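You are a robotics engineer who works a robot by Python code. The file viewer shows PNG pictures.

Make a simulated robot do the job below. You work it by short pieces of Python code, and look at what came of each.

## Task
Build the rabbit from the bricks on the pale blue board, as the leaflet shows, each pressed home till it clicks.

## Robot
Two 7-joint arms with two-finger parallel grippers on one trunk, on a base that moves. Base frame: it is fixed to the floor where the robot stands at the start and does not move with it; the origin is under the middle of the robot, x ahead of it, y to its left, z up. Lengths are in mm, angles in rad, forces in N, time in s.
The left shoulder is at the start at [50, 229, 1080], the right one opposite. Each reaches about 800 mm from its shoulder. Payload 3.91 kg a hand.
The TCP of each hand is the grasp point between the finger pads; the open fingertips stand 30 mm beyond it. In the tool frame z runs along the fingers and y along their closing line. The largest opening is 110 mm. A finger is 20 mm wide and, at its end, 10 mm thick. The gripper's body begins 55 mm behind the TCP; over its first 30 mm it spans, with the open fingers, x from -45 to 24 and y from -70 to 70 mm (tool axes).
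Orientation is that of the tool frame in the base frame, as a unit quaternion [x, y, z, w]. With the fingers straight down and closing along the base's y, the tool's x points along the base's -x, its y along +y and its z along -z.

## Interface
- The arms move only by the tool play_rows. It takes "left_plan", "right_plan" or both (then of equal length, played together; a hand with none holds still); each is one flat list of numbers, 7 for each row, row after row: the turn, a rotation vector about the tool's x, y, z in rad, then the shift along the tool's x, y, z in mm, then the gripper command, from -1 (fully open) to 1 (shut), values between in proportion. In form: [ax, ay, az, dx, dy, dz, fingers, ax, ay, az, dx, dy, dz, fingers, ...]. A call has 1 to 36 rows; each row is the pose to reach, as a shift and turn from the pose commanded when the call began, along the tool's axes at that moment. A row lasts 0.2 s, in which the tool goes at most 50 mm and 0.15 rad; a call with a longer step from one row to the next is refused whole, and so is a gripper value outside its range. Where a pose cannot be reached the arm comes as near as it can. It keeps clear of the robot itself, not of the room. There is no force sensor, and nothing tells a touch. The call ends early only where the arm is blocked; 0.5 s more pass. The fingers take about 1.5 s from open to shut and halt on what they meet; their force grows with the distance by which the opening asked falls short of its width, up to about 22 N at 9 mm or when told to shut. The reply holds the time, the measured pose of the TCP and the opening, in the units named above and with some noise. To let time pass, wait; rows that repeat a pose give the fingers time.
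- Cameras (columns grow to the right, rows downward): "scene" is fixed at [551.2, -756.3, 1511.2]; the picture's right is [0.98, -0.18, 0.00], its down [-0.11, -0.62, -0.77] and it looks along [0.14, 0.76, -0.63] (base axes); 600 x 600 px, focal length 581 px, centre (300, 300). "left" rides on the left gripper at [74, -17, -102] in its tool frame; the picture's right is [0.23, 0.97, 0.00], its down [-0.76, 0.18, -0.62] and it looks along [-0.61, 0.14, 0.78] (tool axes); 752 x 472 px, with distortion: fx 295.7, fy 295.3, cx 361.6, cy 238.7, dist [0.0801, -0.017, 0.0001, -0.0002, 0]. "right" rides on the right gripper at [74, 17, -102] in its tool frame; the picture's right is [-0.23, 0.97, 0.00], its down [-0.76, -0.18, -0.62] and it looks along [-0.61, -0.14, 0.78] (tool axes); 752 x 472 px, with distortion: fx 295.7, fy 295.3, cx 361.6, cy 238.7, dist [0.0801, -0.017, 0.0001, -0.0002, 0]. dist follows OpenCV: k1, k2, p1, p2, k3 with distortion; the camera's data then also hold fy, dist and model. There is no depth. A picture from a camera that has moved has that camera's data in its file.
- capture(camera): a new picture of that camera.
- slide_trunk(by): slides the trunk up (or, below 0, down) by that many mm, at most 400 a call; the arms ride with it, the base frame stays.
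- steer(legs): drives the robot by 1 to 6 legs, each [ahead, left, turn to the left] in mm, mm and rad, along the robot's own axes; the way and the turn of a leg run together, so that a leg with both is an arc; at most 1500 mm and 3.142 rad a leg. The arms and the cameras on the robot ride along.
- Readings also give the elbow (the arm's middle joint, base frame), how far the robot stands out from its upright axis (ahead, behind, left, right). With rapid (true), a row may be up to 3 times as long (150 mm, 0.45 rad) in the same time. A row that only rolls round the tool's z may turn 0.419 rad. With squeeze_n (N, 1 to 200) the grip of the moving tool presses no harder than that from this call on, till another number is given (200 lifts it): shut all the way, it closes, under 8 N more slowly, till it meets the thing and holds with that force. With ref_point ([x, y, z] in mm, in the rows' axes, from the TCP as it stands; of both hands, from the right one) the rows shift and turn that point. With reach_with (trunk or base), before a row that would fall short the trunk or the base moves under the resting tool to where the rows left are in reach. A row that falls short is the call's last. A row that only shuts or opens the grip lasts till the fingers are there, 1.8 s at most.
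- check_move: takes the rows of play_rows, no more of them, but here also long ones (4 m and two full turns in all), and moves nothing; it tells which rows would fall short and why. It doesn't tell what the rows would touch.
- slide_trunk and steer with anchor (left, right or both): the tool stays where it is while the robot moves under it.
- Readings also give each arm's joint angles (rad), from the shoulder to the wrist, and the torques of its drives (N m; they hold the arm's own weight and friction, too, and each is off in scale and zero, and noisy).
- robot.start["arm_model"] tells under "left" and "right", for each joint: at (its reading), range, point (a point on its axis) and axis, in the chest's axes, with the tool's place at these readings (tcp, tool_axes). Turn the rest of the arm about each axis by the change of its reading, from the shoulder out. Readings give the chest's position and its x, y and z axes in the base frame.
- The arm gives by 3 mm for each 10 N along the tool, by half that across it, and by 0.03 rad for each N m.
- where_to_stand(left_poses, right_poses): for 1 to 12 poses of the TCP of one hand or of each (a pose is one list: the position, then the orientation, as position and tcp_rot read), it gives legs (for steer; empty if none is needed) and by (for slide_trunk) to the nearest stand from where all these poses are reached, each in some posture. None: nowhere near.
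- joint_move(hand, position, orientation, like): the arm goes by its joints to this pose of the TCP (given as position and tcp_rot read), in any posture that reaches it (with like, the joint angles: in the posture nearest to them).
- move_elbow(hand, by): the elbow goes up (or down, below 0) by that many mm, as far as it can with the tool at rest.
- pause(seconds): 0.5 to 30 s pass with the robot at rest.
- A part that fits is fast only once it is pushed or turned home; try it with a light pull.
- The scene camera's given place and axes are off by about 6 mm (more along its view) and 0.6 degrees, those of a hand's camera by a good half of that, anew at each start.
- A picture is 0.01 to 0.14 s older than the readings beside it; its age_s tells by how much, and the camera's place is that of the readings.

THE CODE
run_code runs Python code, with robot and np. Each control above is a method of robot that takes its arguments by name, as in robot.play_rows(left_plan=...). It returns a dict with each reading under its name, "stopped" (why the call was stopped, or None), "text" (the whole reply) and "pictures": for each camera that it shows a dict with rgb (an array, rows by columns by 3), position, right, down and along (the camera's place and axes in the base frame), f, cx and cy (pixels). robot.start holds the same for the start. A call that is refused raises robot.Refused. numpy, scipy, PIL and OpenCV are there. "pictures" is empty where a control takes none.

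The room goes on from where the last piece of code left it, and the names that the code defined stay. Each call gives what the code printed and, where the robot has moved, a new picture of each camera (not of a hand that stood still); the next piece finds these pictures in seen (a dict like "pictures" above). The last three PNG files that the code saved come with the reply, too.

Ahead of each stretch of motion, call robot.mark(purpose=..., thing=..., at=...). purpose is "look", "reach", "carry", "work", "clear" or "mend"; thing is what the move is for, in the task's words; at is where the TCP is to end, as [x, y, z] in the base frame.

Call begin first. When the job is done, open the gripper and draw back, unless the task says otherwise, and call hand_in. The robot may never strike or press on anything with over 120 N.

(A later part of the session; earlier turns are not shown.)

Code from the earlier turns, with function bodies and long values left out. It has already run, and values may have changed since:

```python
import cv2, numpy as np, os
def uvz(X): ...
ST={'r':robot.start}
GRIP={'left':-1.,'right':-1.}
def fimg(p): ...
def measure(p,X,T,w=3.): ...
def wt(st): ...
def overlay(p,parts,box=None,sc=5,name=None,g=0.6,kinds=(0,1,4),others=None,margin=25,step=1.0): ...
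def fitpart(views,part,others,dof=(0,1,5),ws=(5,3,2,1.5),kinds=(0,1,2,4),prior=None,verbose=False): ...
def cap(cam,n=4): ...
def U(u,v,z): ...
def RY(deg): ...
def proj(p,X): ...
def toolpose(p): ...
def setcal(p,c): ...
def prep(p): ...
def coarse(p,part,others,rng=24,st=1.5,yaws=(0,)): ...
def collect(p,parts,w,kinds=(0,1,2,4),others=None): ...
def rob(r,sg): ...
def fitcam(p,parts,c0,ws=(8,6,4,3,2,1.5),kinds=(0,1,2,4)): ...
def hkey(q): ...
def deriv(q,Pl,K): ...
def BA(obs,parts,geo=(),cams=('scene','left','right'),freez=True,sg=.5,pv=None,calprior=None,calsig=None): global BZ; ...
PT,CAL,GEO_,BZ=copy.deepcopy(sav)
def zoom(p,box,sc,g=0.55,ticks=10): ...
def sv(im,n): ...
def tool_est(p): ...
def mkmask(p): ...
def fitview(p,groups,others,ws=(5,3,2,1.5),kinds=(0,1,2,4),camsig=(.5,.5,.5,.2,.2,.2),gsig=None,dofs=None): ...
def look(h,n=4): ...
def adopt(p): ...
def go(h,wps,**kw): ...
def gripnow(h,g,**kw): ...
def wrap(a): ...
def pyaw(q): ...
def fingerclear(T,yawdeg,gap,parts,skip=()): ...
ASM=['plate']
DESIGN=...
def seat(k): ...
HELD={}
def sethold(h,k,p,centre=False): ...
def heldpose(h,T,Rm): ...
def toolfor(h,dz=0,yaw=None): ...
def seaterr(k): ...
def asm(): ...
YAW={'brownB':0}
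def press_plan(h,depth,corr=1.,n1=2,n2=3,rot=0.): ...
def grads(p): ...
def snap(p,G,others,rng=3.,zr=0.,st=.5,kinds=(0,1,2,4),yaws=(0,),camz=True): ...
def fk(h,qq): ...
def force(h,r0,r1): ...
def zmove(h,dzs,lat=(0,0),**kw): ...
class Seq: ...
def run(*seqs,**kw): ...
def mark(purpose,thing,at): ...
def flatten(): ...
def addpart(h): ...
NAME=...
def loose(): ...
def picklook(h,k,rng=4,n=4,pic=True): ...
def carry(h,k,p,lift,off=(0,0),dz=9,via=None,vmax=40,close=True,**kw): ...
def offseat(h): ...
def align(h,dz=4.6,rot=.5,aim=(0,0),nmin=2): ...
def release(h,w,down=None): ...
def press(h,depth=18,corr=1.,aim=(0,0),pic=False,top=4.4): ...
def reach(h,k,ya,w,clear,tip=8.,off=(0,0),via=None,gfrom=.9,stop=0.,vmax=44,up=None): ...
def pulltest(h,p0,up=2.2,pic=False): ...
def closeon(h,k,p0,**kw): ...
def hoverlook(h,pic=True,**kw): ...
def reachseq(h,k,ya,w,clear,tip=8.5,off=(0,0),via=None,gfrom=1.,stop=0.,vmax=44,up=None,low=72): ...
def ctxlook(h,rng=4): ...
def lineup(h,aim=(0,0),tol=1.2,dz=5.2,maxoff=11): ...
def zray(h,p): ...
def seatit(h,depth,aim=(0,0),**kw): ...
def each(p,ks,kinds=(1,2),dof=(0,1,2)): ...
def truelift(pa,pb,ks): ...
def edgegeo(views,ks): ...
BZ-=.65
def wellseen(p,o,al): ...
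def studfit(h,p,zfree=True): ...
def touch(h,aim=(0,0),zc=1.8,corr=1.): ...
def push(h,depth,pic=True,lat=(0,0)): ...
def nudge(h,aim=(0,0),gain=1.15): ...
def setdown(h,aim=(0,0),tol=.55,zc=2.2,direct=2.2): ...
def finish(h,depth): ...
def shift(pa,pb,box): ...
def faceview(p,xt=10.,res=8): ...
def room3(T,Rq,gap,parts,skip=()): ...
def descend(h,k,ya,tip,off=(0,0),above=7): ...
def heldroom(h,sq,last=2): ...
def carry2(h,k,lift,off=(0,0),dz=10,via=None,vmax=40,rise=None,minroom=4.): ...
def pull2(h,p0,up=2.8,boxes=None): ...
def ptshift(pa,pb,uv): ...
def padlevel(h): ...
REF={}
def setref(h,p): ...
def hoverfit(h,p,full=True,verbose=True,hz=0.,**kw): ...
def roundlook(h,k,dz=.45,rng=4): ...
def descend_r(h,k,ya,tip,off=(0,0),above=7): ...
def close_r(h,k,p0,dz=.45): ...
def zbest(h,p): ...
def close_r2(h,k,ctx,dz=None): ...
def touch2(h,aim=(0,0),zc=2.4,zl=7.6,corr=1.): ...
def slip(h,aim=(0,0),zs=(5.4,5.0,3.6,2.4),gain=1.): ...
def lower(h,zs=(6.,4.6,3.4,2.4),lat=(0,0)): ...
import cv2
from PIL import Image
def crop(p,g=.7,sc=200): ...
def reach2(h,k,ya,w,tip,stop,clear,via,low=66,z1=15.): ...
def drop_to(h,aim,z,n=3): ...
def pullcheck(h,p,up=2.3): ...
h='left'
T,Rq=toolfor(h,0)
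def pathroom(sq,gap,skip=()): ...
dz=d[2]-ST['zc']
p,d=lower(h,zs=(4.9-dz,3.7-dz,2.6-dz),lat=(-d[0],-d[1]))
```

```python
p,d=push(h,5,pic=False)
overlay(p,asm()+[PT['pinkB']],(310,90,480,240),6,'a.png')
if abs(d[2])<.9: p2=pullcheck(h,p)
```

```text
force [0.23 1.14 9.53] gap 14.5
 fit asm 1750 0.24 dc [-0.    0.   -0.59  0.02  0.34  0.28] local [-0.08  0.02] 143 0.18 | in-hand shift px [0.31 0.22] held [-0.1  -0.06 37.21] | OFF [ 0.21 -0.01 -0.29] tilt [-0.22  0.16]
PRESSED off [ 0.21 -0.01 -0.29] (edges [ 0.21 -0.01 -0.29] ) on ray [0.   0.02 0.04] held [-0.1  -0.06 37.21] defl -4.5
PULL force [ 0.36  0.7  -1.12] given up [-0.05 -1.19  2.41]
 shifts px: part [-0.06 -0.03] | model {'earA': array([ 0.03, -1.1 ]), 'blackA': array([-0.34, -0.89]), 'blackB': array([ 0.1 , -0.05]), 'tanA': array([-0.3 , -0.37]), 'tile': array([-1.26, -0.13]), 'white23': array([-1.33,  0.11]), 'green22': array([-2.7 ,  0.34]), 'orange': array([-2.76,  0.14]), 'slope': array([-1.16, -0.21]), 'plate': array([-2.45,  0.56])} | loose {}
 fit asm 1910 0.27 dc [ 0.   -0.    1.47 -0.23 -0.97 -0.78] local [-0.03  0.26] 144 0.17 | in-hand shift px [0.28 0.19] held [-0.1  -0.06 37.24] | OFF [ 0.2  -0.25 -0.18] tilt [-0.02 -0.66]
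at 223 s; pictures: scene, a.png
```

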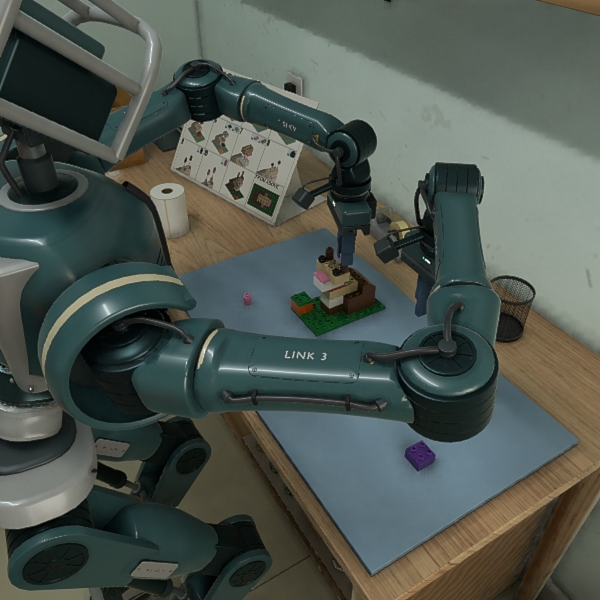

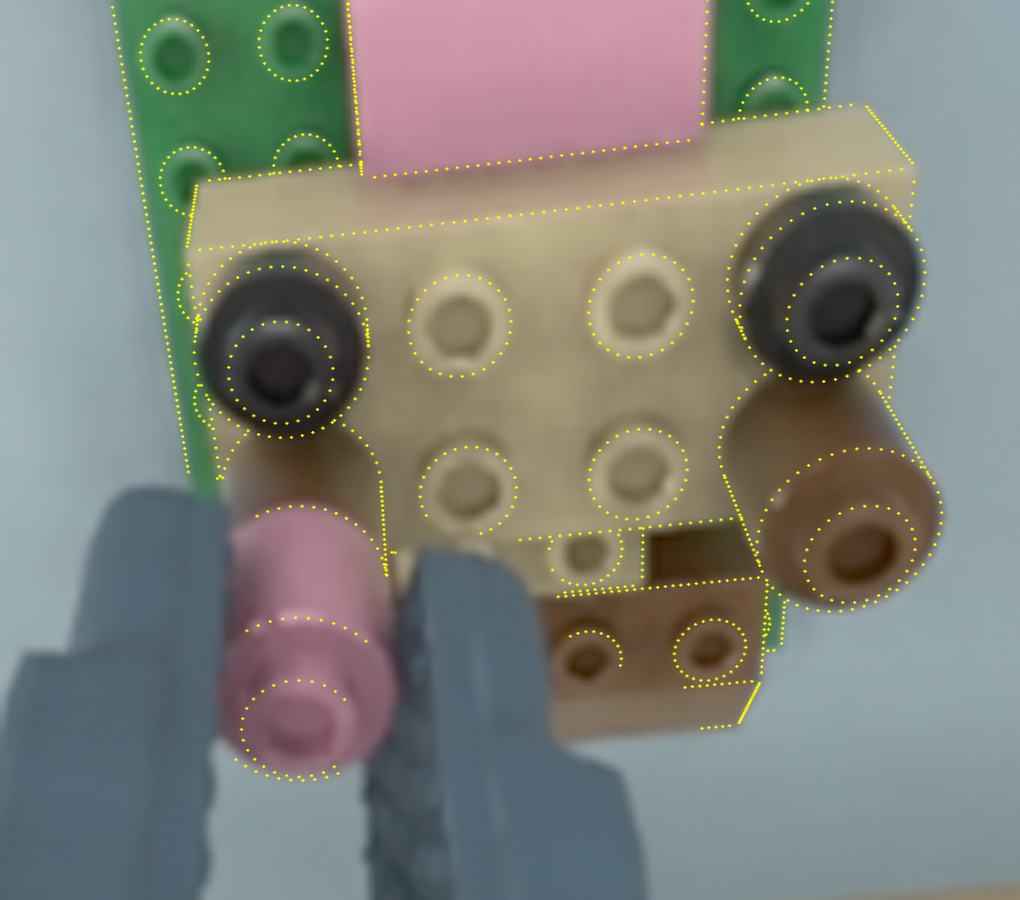

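```python
release(h,25)
p=look(h);al=list(PT.values());snap(p,asm(),al,3,1.5);a=fitview(p,[asm()],al,ws=(2.5,2,1.5));print(a[0]['n'],a[0]['med'],p['dc'],uvz(PT['plate'].t));adopt(p)
overlay(p,asm(),(310,90,480,240),6,'a.png')
b=reach2(h,'pinkA',-20,34,6.5,12,163,[(U(700,-150,BZ+160+30),RY(-20),40)],low=75,z1=16.)
print([np.round(uvz(T),1).ravel().tolist() for T,_,_ in b.sm],np.round(b.gs,2),pathroom(b,25,[]),[room3(T,Rq,34,asm())[0] for T,Rq,_ in b.sm])
assert pathroom(b,25,[])[0]>2.4 and len(b.sm)<20
mark('reach',NAME['pinkA'],b.end()[0]);run(b)
p=roundlook(h,'pinkA');overlay(p,[PT['pinkA']],(300,120,420,260),7,'b.png',kinds=(0,1,2,4));print(zbest(h,p))
```

```text
1853 0.25 [-0.    0.   -0.36  0.02  0.07  0.06] [[ 774.12 -193.22  769.79]]
  est-cmd [0.03 0.34 0.5 ] [-0.39 -0.32 -0.15] mrad
[[766.0, -215.4, 951.5], [756.8, -206.3, 962.4], [728.3, -178.0, 961.1], [700.4, -150.7, 952.8], [676.1, -127.6, 931.0], [654.2, -107.0, 904.5], [634.2, -88.2, 875.5], [629.6, -83.9, 836.4], [629.6, -83.9, 818.3]] [0.55 0.55 0.38 0.38 0.38 0.38 0.38 0.38 0.38] (4.5, 'pinkA', 8) [(8.7, 'pinkB'), (12.6, 'pinkB'), (33.5, 'pinkB'), (53.6, 'blackA'), (64.4, 'tile'), (82.8, 'green22'), (79.4, 'green22'), (72.2, 'green22'), (72.1, 'green22')]
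pinkA 104 0.25 in tool [-2.23 -0.78 47.54] reading z 817.3 est z 817.3 tilt [-0.19  0.12]
  est-cmd [-1.71  0.98 -0.95] [ 2.04  3.36 -2.54] mrad
(np.float64(817.7905175985239), 817.3, np.float64(817.8049657007483))
at 226 s; pictures: scene, left, a.png, b.png
```

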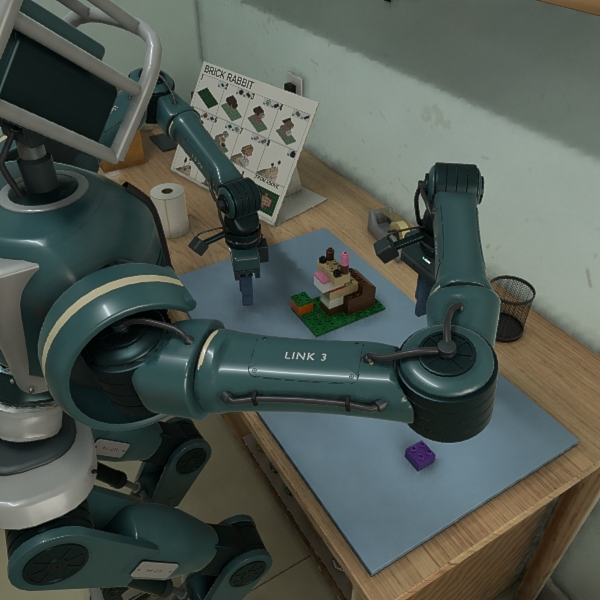

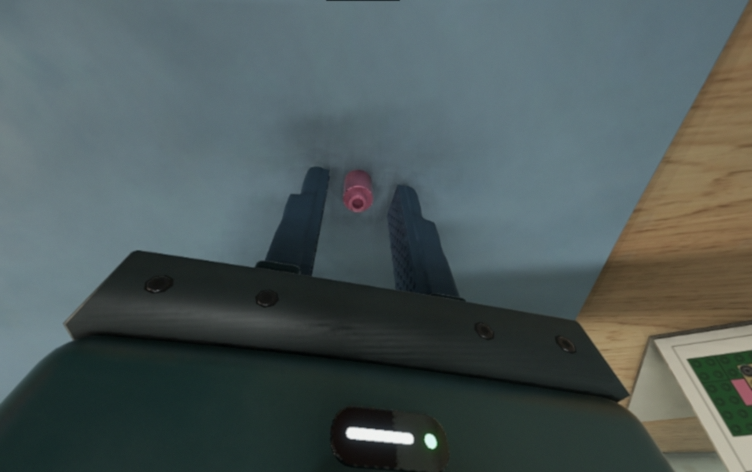

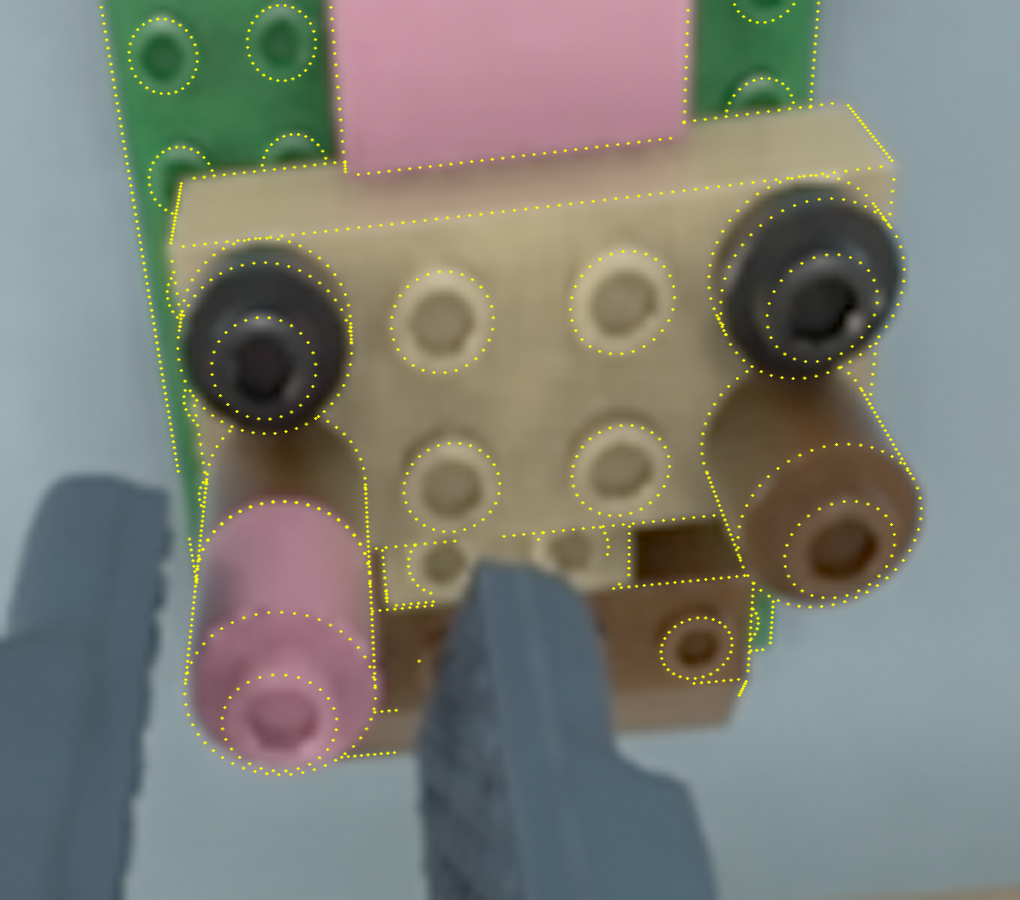

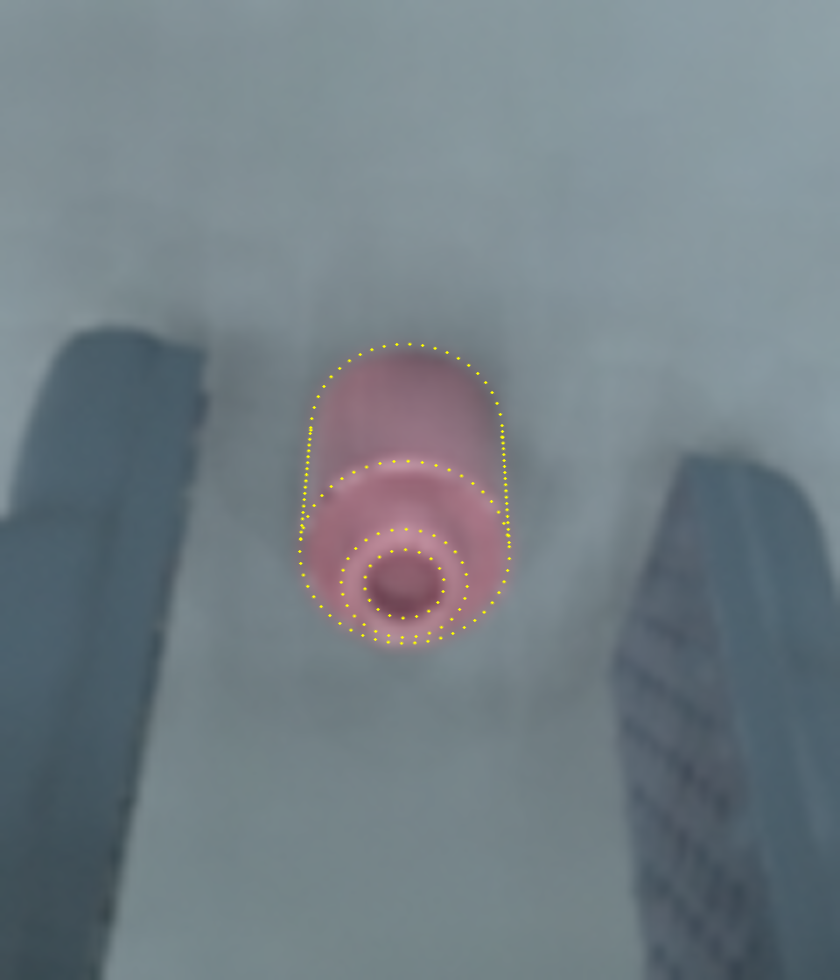

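```python
p=descend_r(h,'pinkA',-20,6.5,off=(0,0));print(zbest(h,p))
Te,Re=tool_est(p);t_=(PT['pinkA'].t-Te)@Re
assert abs(t_[1])<2 and abs(t_[0])<3.5
p=close_r2(h,'pinkA',[],dz=.45);print(zbest(h,p),tool_est(p)[0][2])
```

```text
pinkA 101 0.23 in tool [-0.16  0.99 37.67] reading z 806.8 est z 807.5 tilt [-0.05  0.23]
  est-cmd [ 0.29 -0.82  1.16] [ 3.97  0.88 -1.51] mrad
(np.float64(807.908003954362), 806.8, np.float64(807.5705615669))
dz 0.45 0.45 gap 14.6 before [-0.16  0.   37.67] held [-0.3  -0.28 37.1 ] 46 0.3 tilt [0.05 0.23] reading 37.10520076647697
  est-cmd [-1.04  0.21 -0.56] [0.19 0.88 8.27] mrad
(np.float64(807.3471643333789), 806.9, np.float64(806.9954067844435)) 806.897168916125
at 228 s; pictures: scene, left, b.png
```

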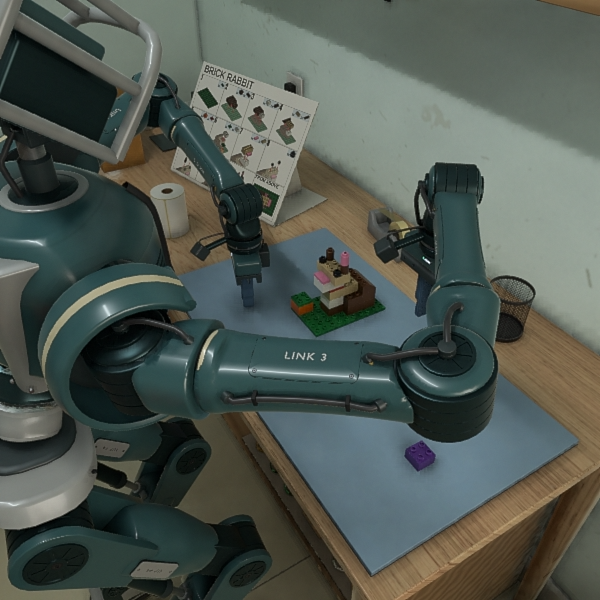

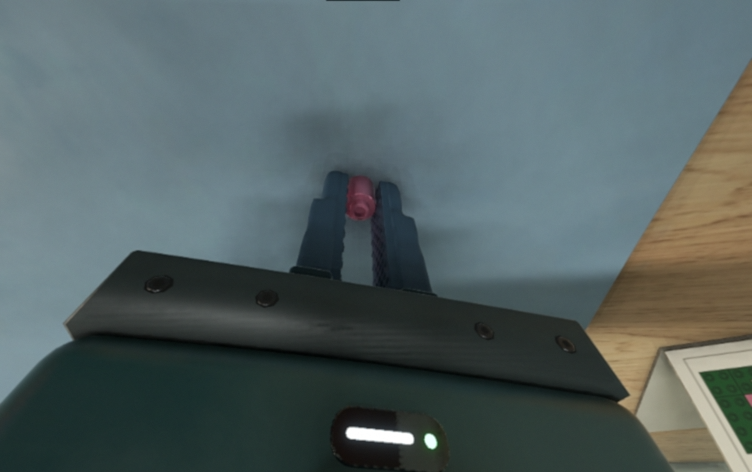

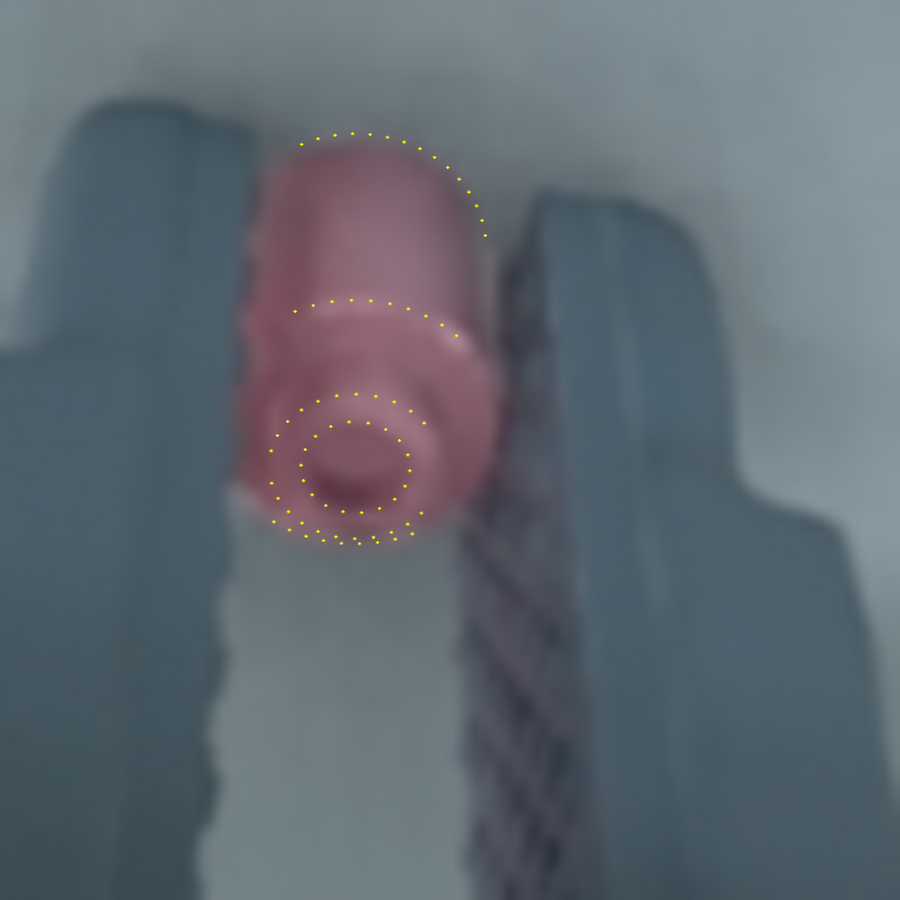

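```python
HELD[h][2][:]=[-.3,-.1,37.05];REF[h][2][:]=HELD[h][2]
YAW['pinkA']=-20
T,Rq=toolfor(h,0);print(uvz(T),room3(T,Rq,14.6,asm()),room3(T,Rq,25,asm()))
p=carry2(h,'pinkA',lift=143,rise=75,dz=11,via=[(U(705,-128,BZ+143+37),RY(-20),40)])
print(offseat(h))
```

```text
[[ 766.34 -168.87  934.84]] [(3.9, 'earA'), (16.0, 'blackA'), (20.3, 'pinkB'), (21.5, 'earB')] [(8.2, 'earA'), (15.2, 'pinkB'), (16.4, 'blackA'), (16.8, 'earB')]
room: part (7.0, 'earA', 8) fingers (14.2, 'earA', 7) rows 8
 fit asm 2178 0.29 dc [-0.01 -0.   -1.24 -0.29  0.12  0.1 ] local [-0.09 -0.12] 115 0.14 | in-hand shift px [0.36 0.08] held [-0.3  -0.1  37.05] | OFF [ 1.34 -1.35 11.97] tilt [-0.02  0.36]
  est-cmd [ 0.42 -1.11  0.97] [-5.77 -2.45 -2.45] mrad
(array([ 1.33, -1.29, 11.97]), 0, array([-0.02,  0.36]))
at 230 s; pictures: scene, left, a.png
```

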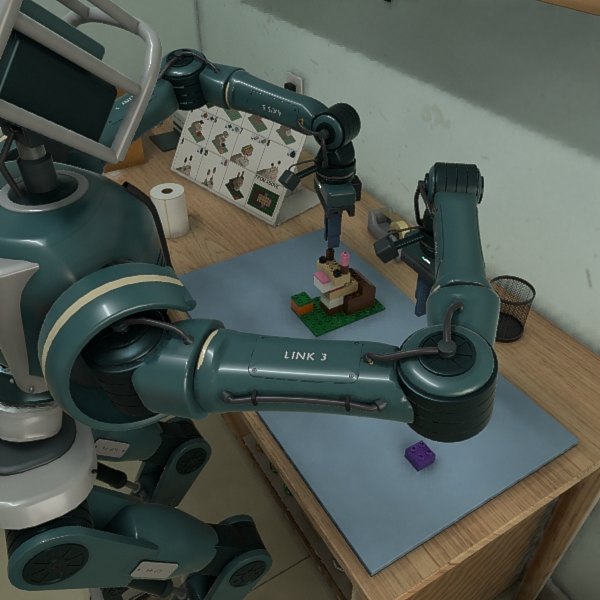

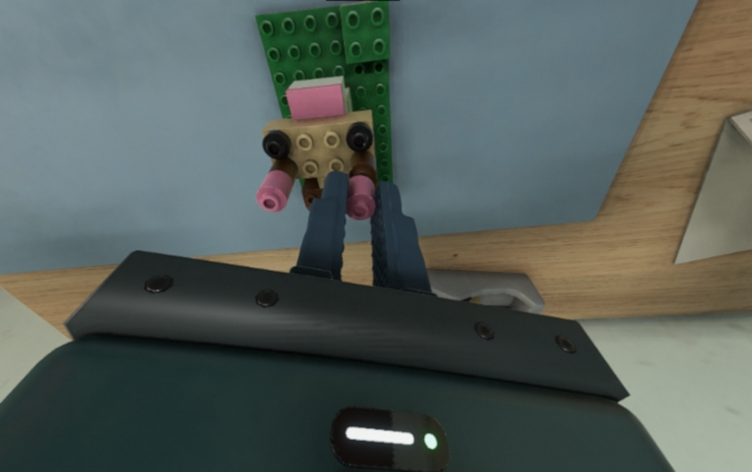

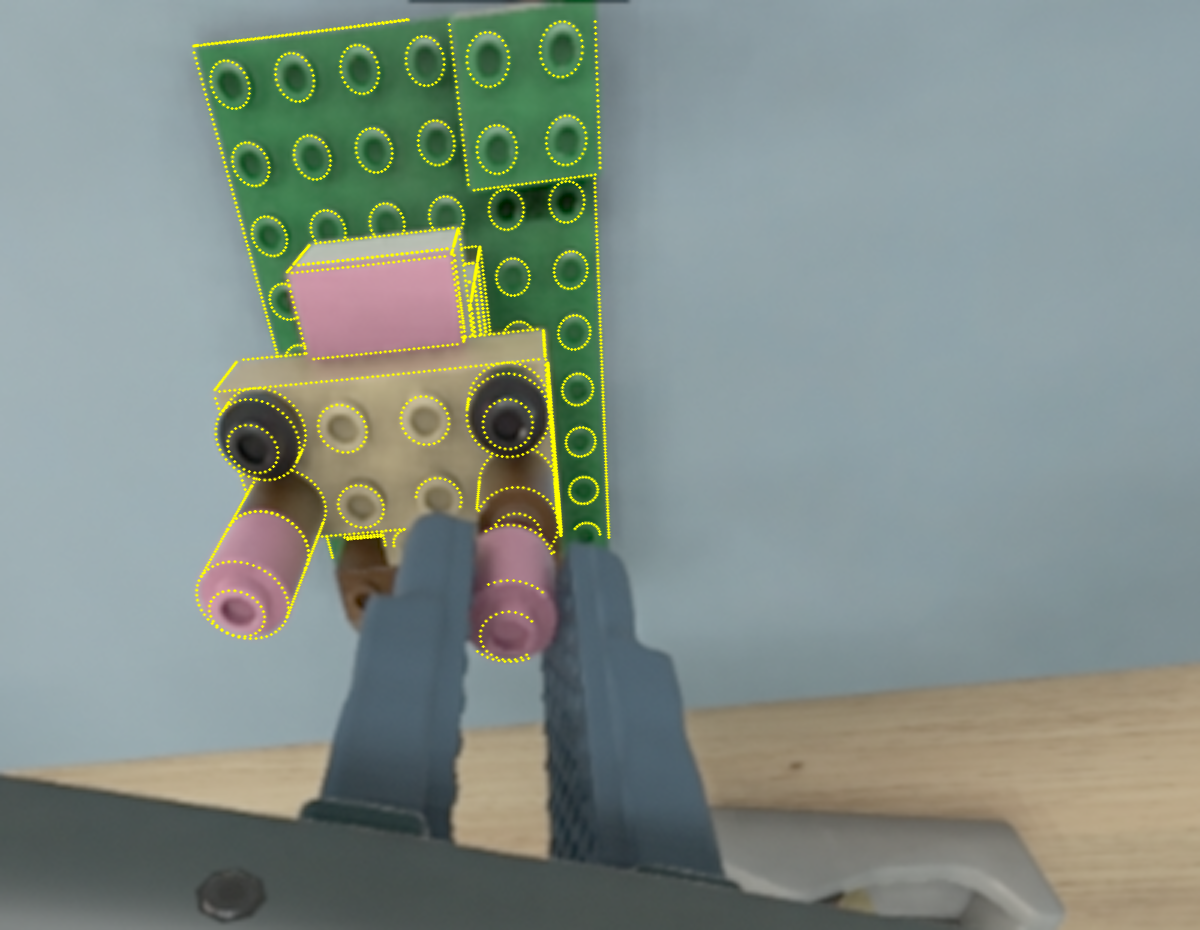

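```python
p,d=drop_to(h,(0,0),5.6,n=2)
dz=d[2]-ST['zc']
p,d=lower(h,zs=(4.9-dz,3.7-dz,2.6-dz),lat=(-d[0],-d[1]))
overlay(p,asm()+[PT['pinkA']],(240,90,410,240),6,'a.png')
```

```text
fit asm 2153 0.3 dc [-0.   -0.   -0.44  0.    0.2   0.16] local [-0.05 -0.08] 95 0.14 | in-hand shift px [0.25 0.06] held [-0.3  -0.1  37.05] | OFF [0.67 0.75 6.08] tilt [-0.1   0.33]
DROP off [0.65 0.81 6.08] force [-0.01  0.36  0.18]
 fit asm 2141 0.3 dc [-0.   -0.   -0.64  0.06  0.06  0.05] local [-0.07 -0.07] 81 0.14 | in-hand shift px [0.22 0.05] held [-0.3  -0.1  37.05] | OFF [-0.26 -0.03  3.61] tilt [-0.12  0.36]
LOWER off [-0.28  0.03  3.61] force [0.2  1.14 2.84]
at 232 s; pictures: scene, left, a.png
```

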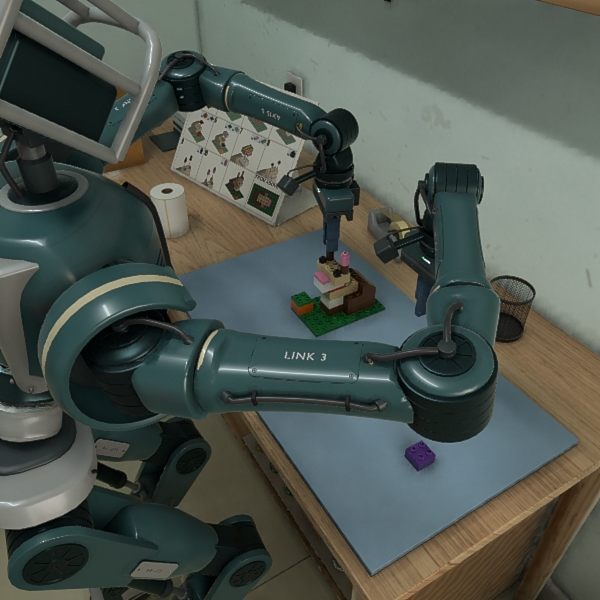

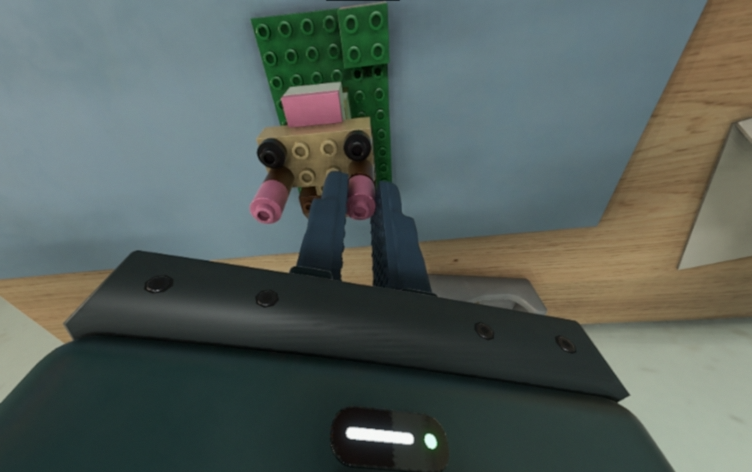

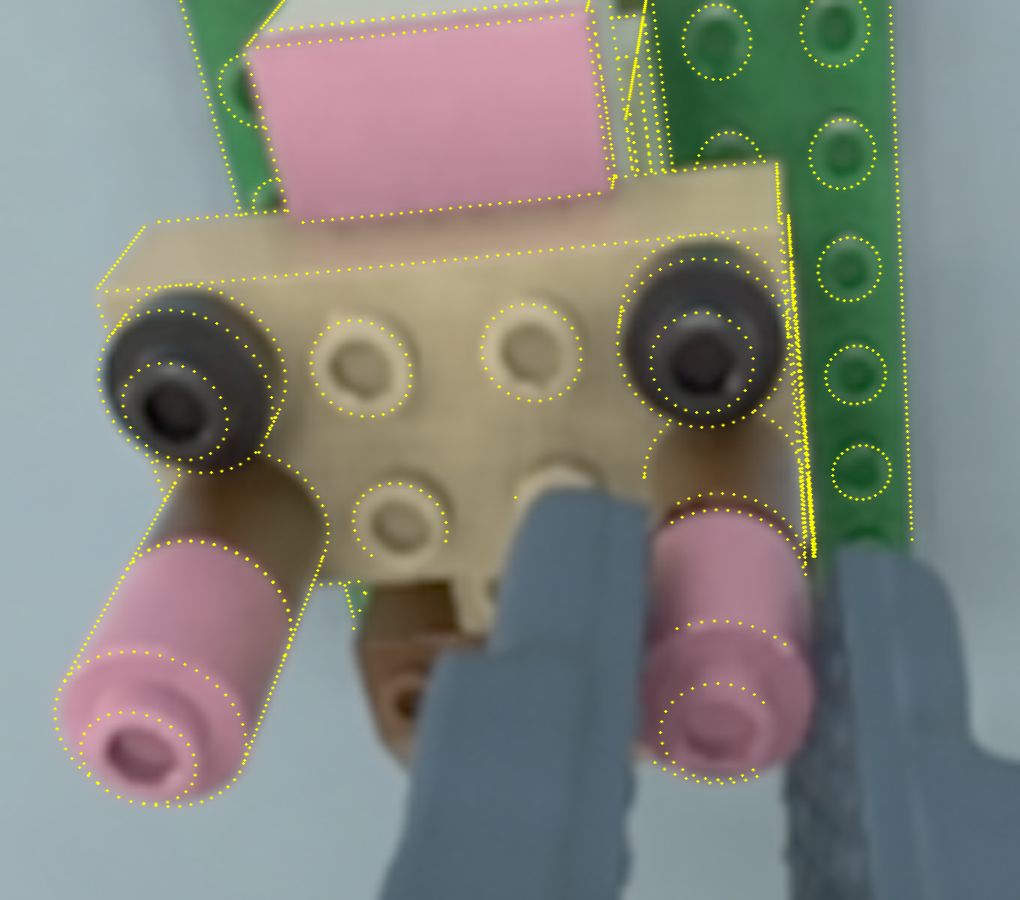

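```python
p,d=push(h,4.8,pic=False,lat=(.1,0))
overlay(p,asm()+[PT['pinkA']],(240,90,410,240),6,'a.png')
if abs(d[2])<.9: p2=pullcheck(h,p)
```

```text
force [-1.07  1.23 10.73] gap 14.5
 fit asm 2121 0.3 dc [-0.01 -0.   -1.08 -0.13 -0.07 -0.06] local [-0.11 -0.04] 83 0.16 | in-hand shift px [ 0.12 -0.21] held [-0.3  -0.1  37.23] | OFF [-0.09  0.07  0.09] tilt [-0.15  0.26]
PRESSED off [-0.09  0.07  0.09] (edges [-0.09  0.07  0.09] ) on ray [ 0.01  0.06 -0.07] held [-0.3  -0.1  37.23] defl -5.1
PULL force [ 0.47  0.9  -2.19] given up [0.88 0.35 2.37]
 shifts px: part [0.02 0.  ] | model {'pinkB': array([-0.06, -0.77]), 'earB': array([ 0.45, -0.76]), 'blackA': array([ 0.51, -0.29]), 'blackB': array([ 0.67, -0.84]), 'tanA': array([ 0.66, -0.49]), 'tile': array([ 1.22, -0.55]), 'white23': array([ 1.35, -0.55]), 'green22': array([ 2.35, -0.66]), 'brownA': array([ 1.33, -0.52]), 'brown22': array([ 1.88, -0.68]), 'brownD': array([ 1.25, -0.53]), 'plate': array([ 2.49, -0.69])} | loose {}
 fit asm 2085 0.33 dc [0.   0.01 1.47 0.39 1.08 0.86] local [ 0.01 -0.29] 79 0.13 | in-hand shift px [0.2  0.01] held [-0.3  -0.1  37.04] | OFF [-0.07  0.05  0.54] tilt [-0.13  0.94]
at 233 s; pictures: scene, a.png
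```

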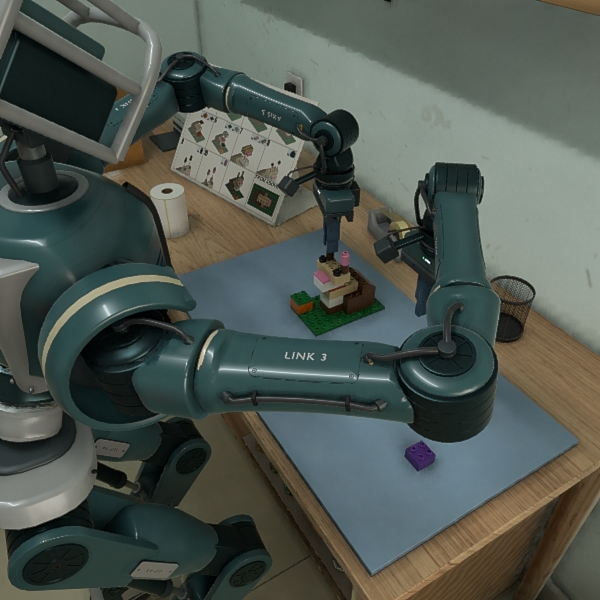

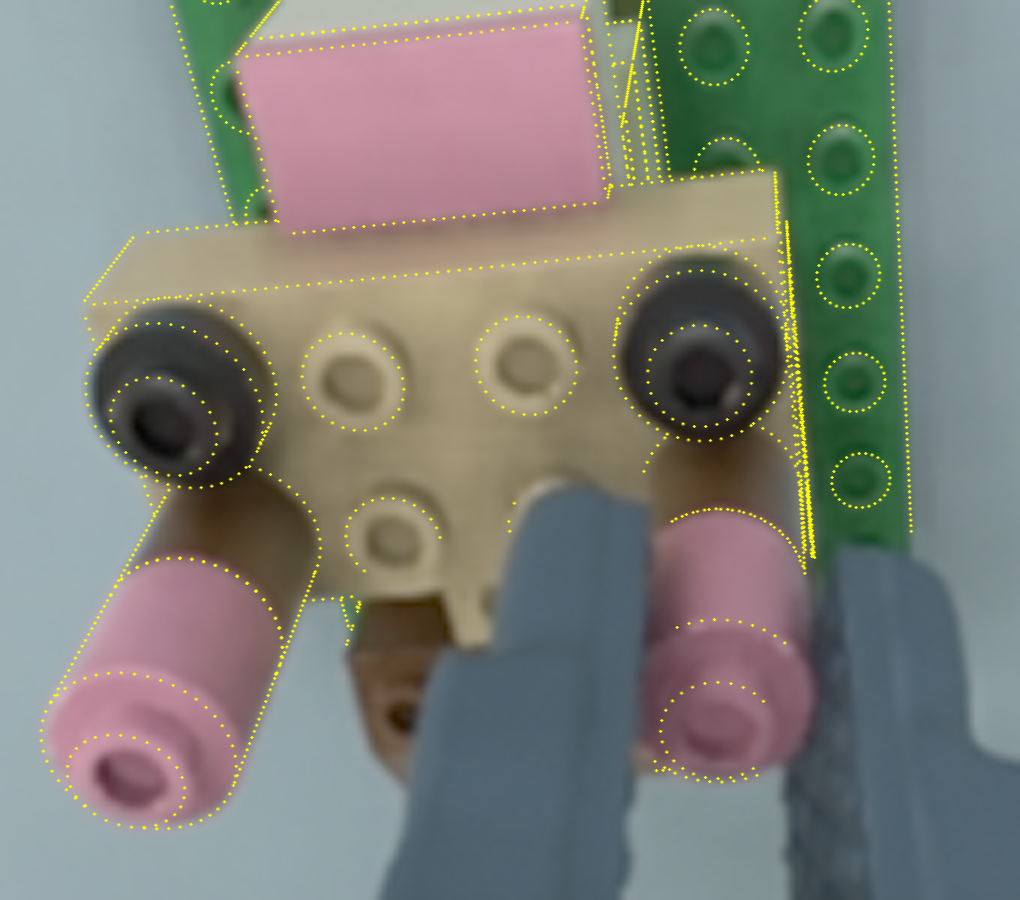

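```python
def crop2(p,box,s=12):
    x0,y0,x1,y1=box;im=p['rgb'].astype(np.float32);c=cv2.resize(im[y0:y1,x0:x1],None,fx=s,fy=s,interpolation=cv2.INTER_CUBIC);return np.clip(c*1.2,0,255).astype(np.uint8)
A,B=crop2(p,(338,128,386,200)),crop2(p2,(338,128,386,200))
for I in (A,B):
    for y in range(0,I.shape[0],72): I[y,::6]=(255,255,0)
Image.fromarray(np.hstack([A,B])).save('a.png')
for nm,pp in (('pressed',p),('pulled',p2)):
    im=pp['rgb'].astype(float);print(nm,np.round(im[156:182,357:363].mean(1).T[0]).astype(int))
```

```text
pressed [ 18  15  15  16  13  10  12  17  21  24  26  29  32  35  38  41  42  44  58  87 111 117 118 118 119 120]
pulled [ 17  14  16  15  12  10  13  19  24  26  28  31  33  36  37  39  40  43  56  85 108 114 115 116 117 118]
at 233 s; pictures: a.png
```

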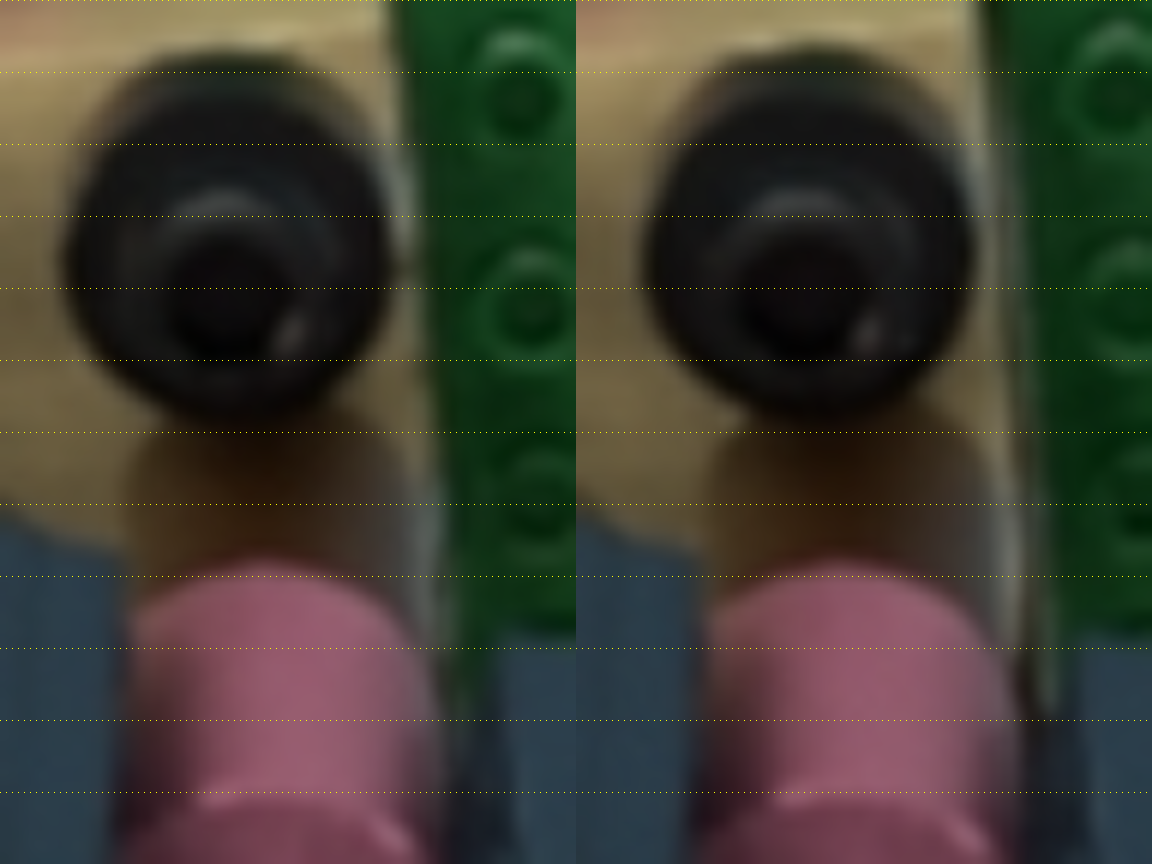

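```python
release(h,25)
sq=Seq(h).z([17.]);T0,R0=sq.end()
sq.path([(np.r_[T0[:2],BZ+175+30],R0,14),(U(700,0,1010),R0)],vmax=40)
n=len(sq.sm);sq.gs=[GRIP[h]]*2+list(np.linspace(.2,-1,n-2))
sr=Seq('right');Tr,Rr=sr.end();sr.sm=[(Tr,Rr,0)]*n;sr.gs=list(np.linspace(.3,-1,n))
print([np.round(uvz(T),1).ravel().tolist() for T,_,_ in sq.sm],np.round(sq.gs,2),[room3(T,Rq,55*(1-g),asm())[0] for (T,Rq,_),g in zip(sq.sm,sq.gs)])
assert min(room3(T,Rq,55*(1-g),asm())[0][0] for (T,Rq,_),g in zip(sq.sm,sq.gs))>2.4
mark('clear',NAME['pinkA'],sq.end()[0]);run(sq,sr)
print(ST['r']['left_finger_gap'],ST['r']['right_finger_gap'],uvz(np.array(ST['r']['left_position'])),uvz(np.array(ST['r']['right_position'])))
```

```text
[[764.9, -169.5, 952.4], [764.3, -168.0, 970.9], [753.1, -138.7, 981.2], [741.2, -107.5, 987.7], [729.2, -76.4, 994.1], [717.3, -45.2, 1000.6], [705.4, -14.0, 1007.1], [700.0, 0.0, 1010.0]] [ 0.55  0.55  0.2  -0.04 -0.28 -0.52 -0.76 -1.  ] [(5.8, 'pinkA'), (20.9, 'pinkA'), (30.9, 'pinkA'), (47.0, 'pinkA'), (71.2, 'pinkA'), (97.7, 'pinkA'), (125.4, 'pinkA'), (136.4, 'pinkA')]
109.9 110.0 [[ 699.55    2.15 1011.3 ]] [[ 758.63 -441.3   966.4 ]]
at 236 s; pictures: scene, right, left
```

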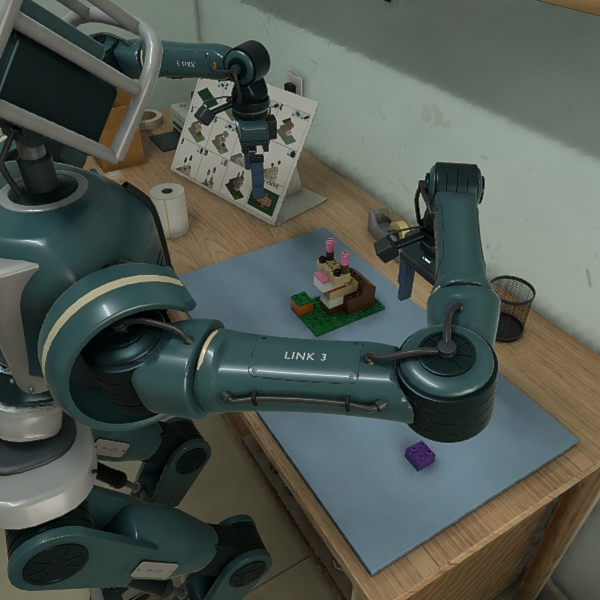

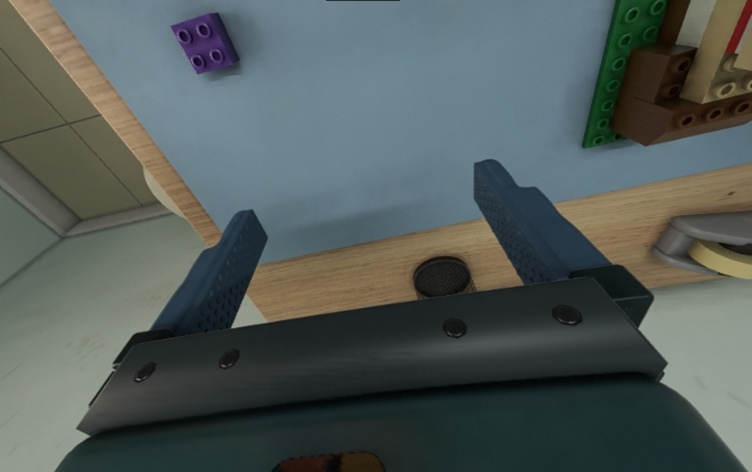

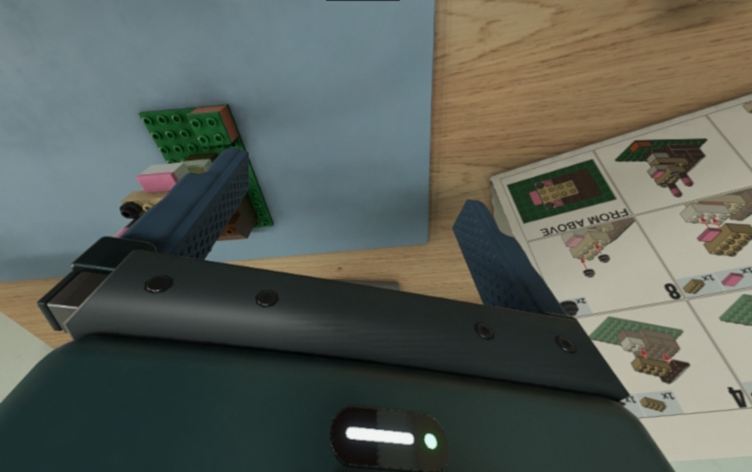

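```python
def avg(cam,n=8):
    return np.mean([robot.capture(camera=cam)['pictures'][cam]['rgb'].astype(np.float32) for i in range(n)],0)
S=avg('scene');L=avg('left')
c=cv2.resize(S[228:345,280:397],None,fx=8,fy=8,interpolation=cv2.INTER_CUBIC);Image.fromarray((255*np.clip(c/230,0,1)**.75).astype(np.uint8)).save('a.png')
c=cv2.resize(L[120:240,495:740],None,fx=5,fy=5,interpolation=cv2.INTER_CUBIC)[::-1,::-1];Image.fromarray((255*np.clip(c/200,0,1)**.75).astype(np.uint8)).save('b.png')
S0=robot.start['pictures']['scene']['rgb'];Image.fromarray(np.hstack([S0,S.astype(np.uint8)])).save('c.png')
print(ASM,len(ASM)-1,[k for k in PT if k not in ASM],uvz(PT['plate'].t))
```

```text
['plate', 'brownB', 'brownD', 'brown22', 'brownC', 'brownA', 'white22', 'slope', 'tanB', 'red', 'orange', 'green22', 'white23', 'tile', 'tanA', 'blackB', 'blackA', 'earA', 'earB', 'pinkB', 'pinkA'] 20 ['purple'] [[ 772.62 -191.66  769.79]]
at 236 s; pictures: a.png, b.png, c.png
```

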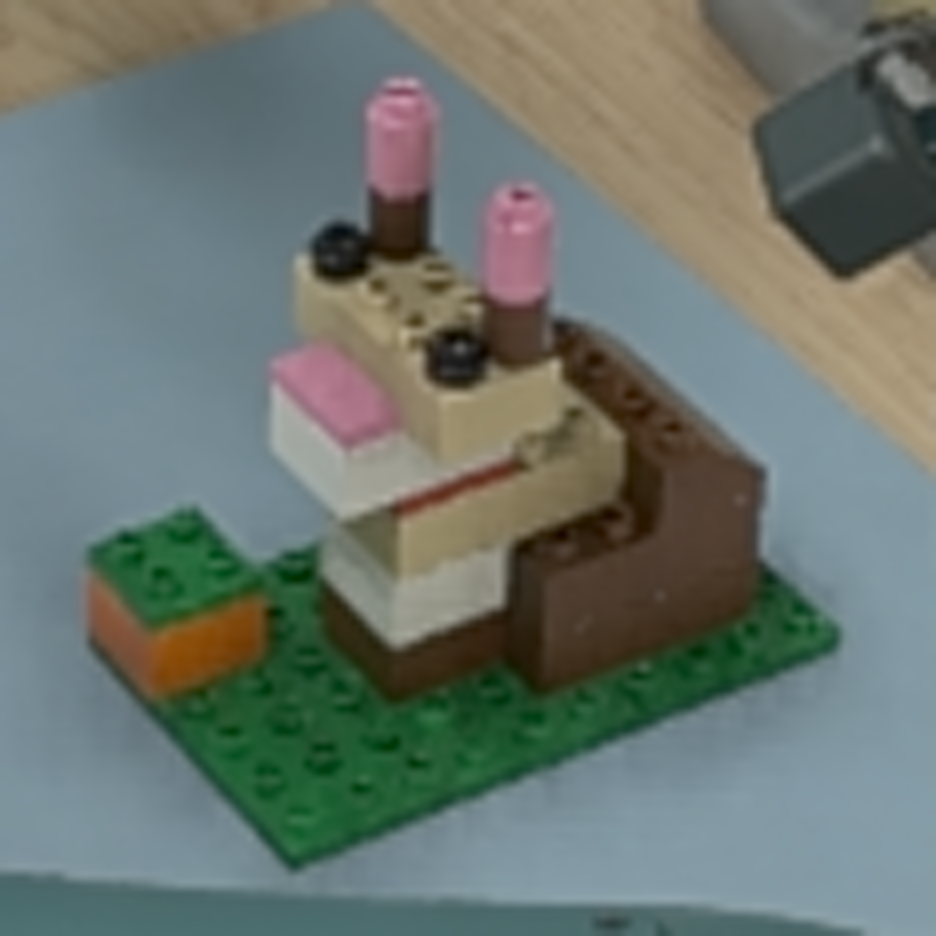

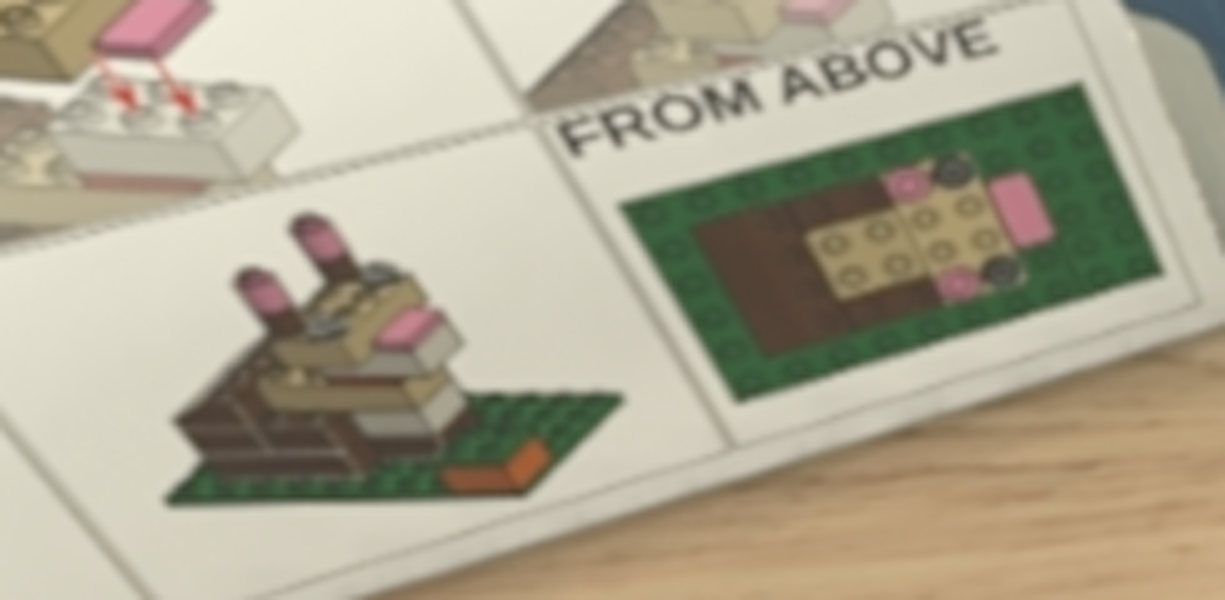

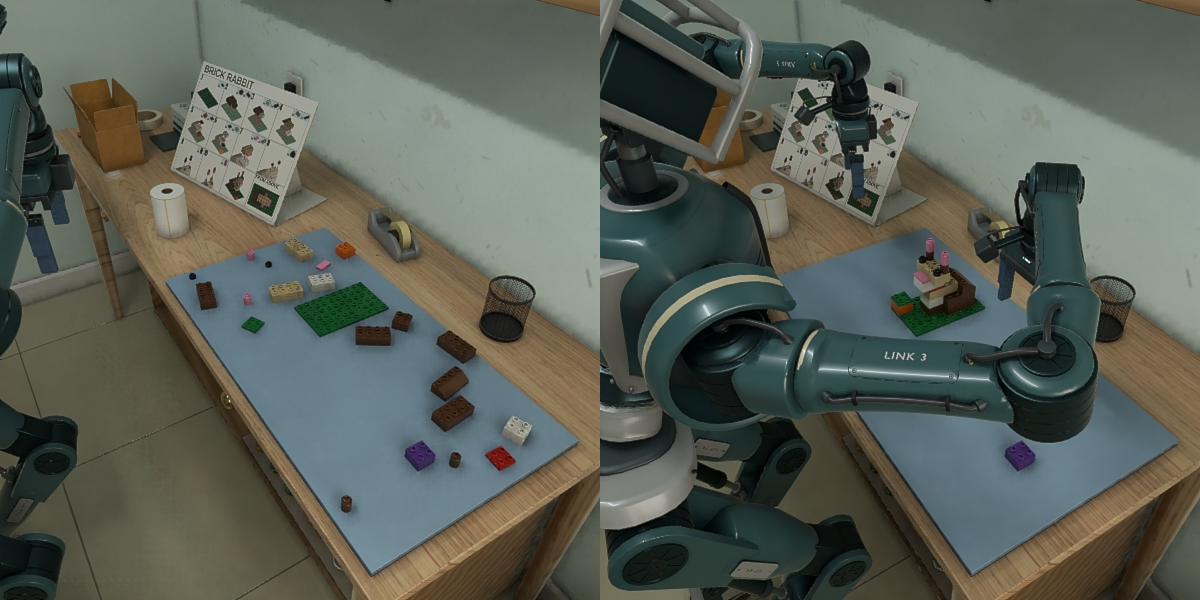

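Request:
hand_in()

```text
Handed in.
```

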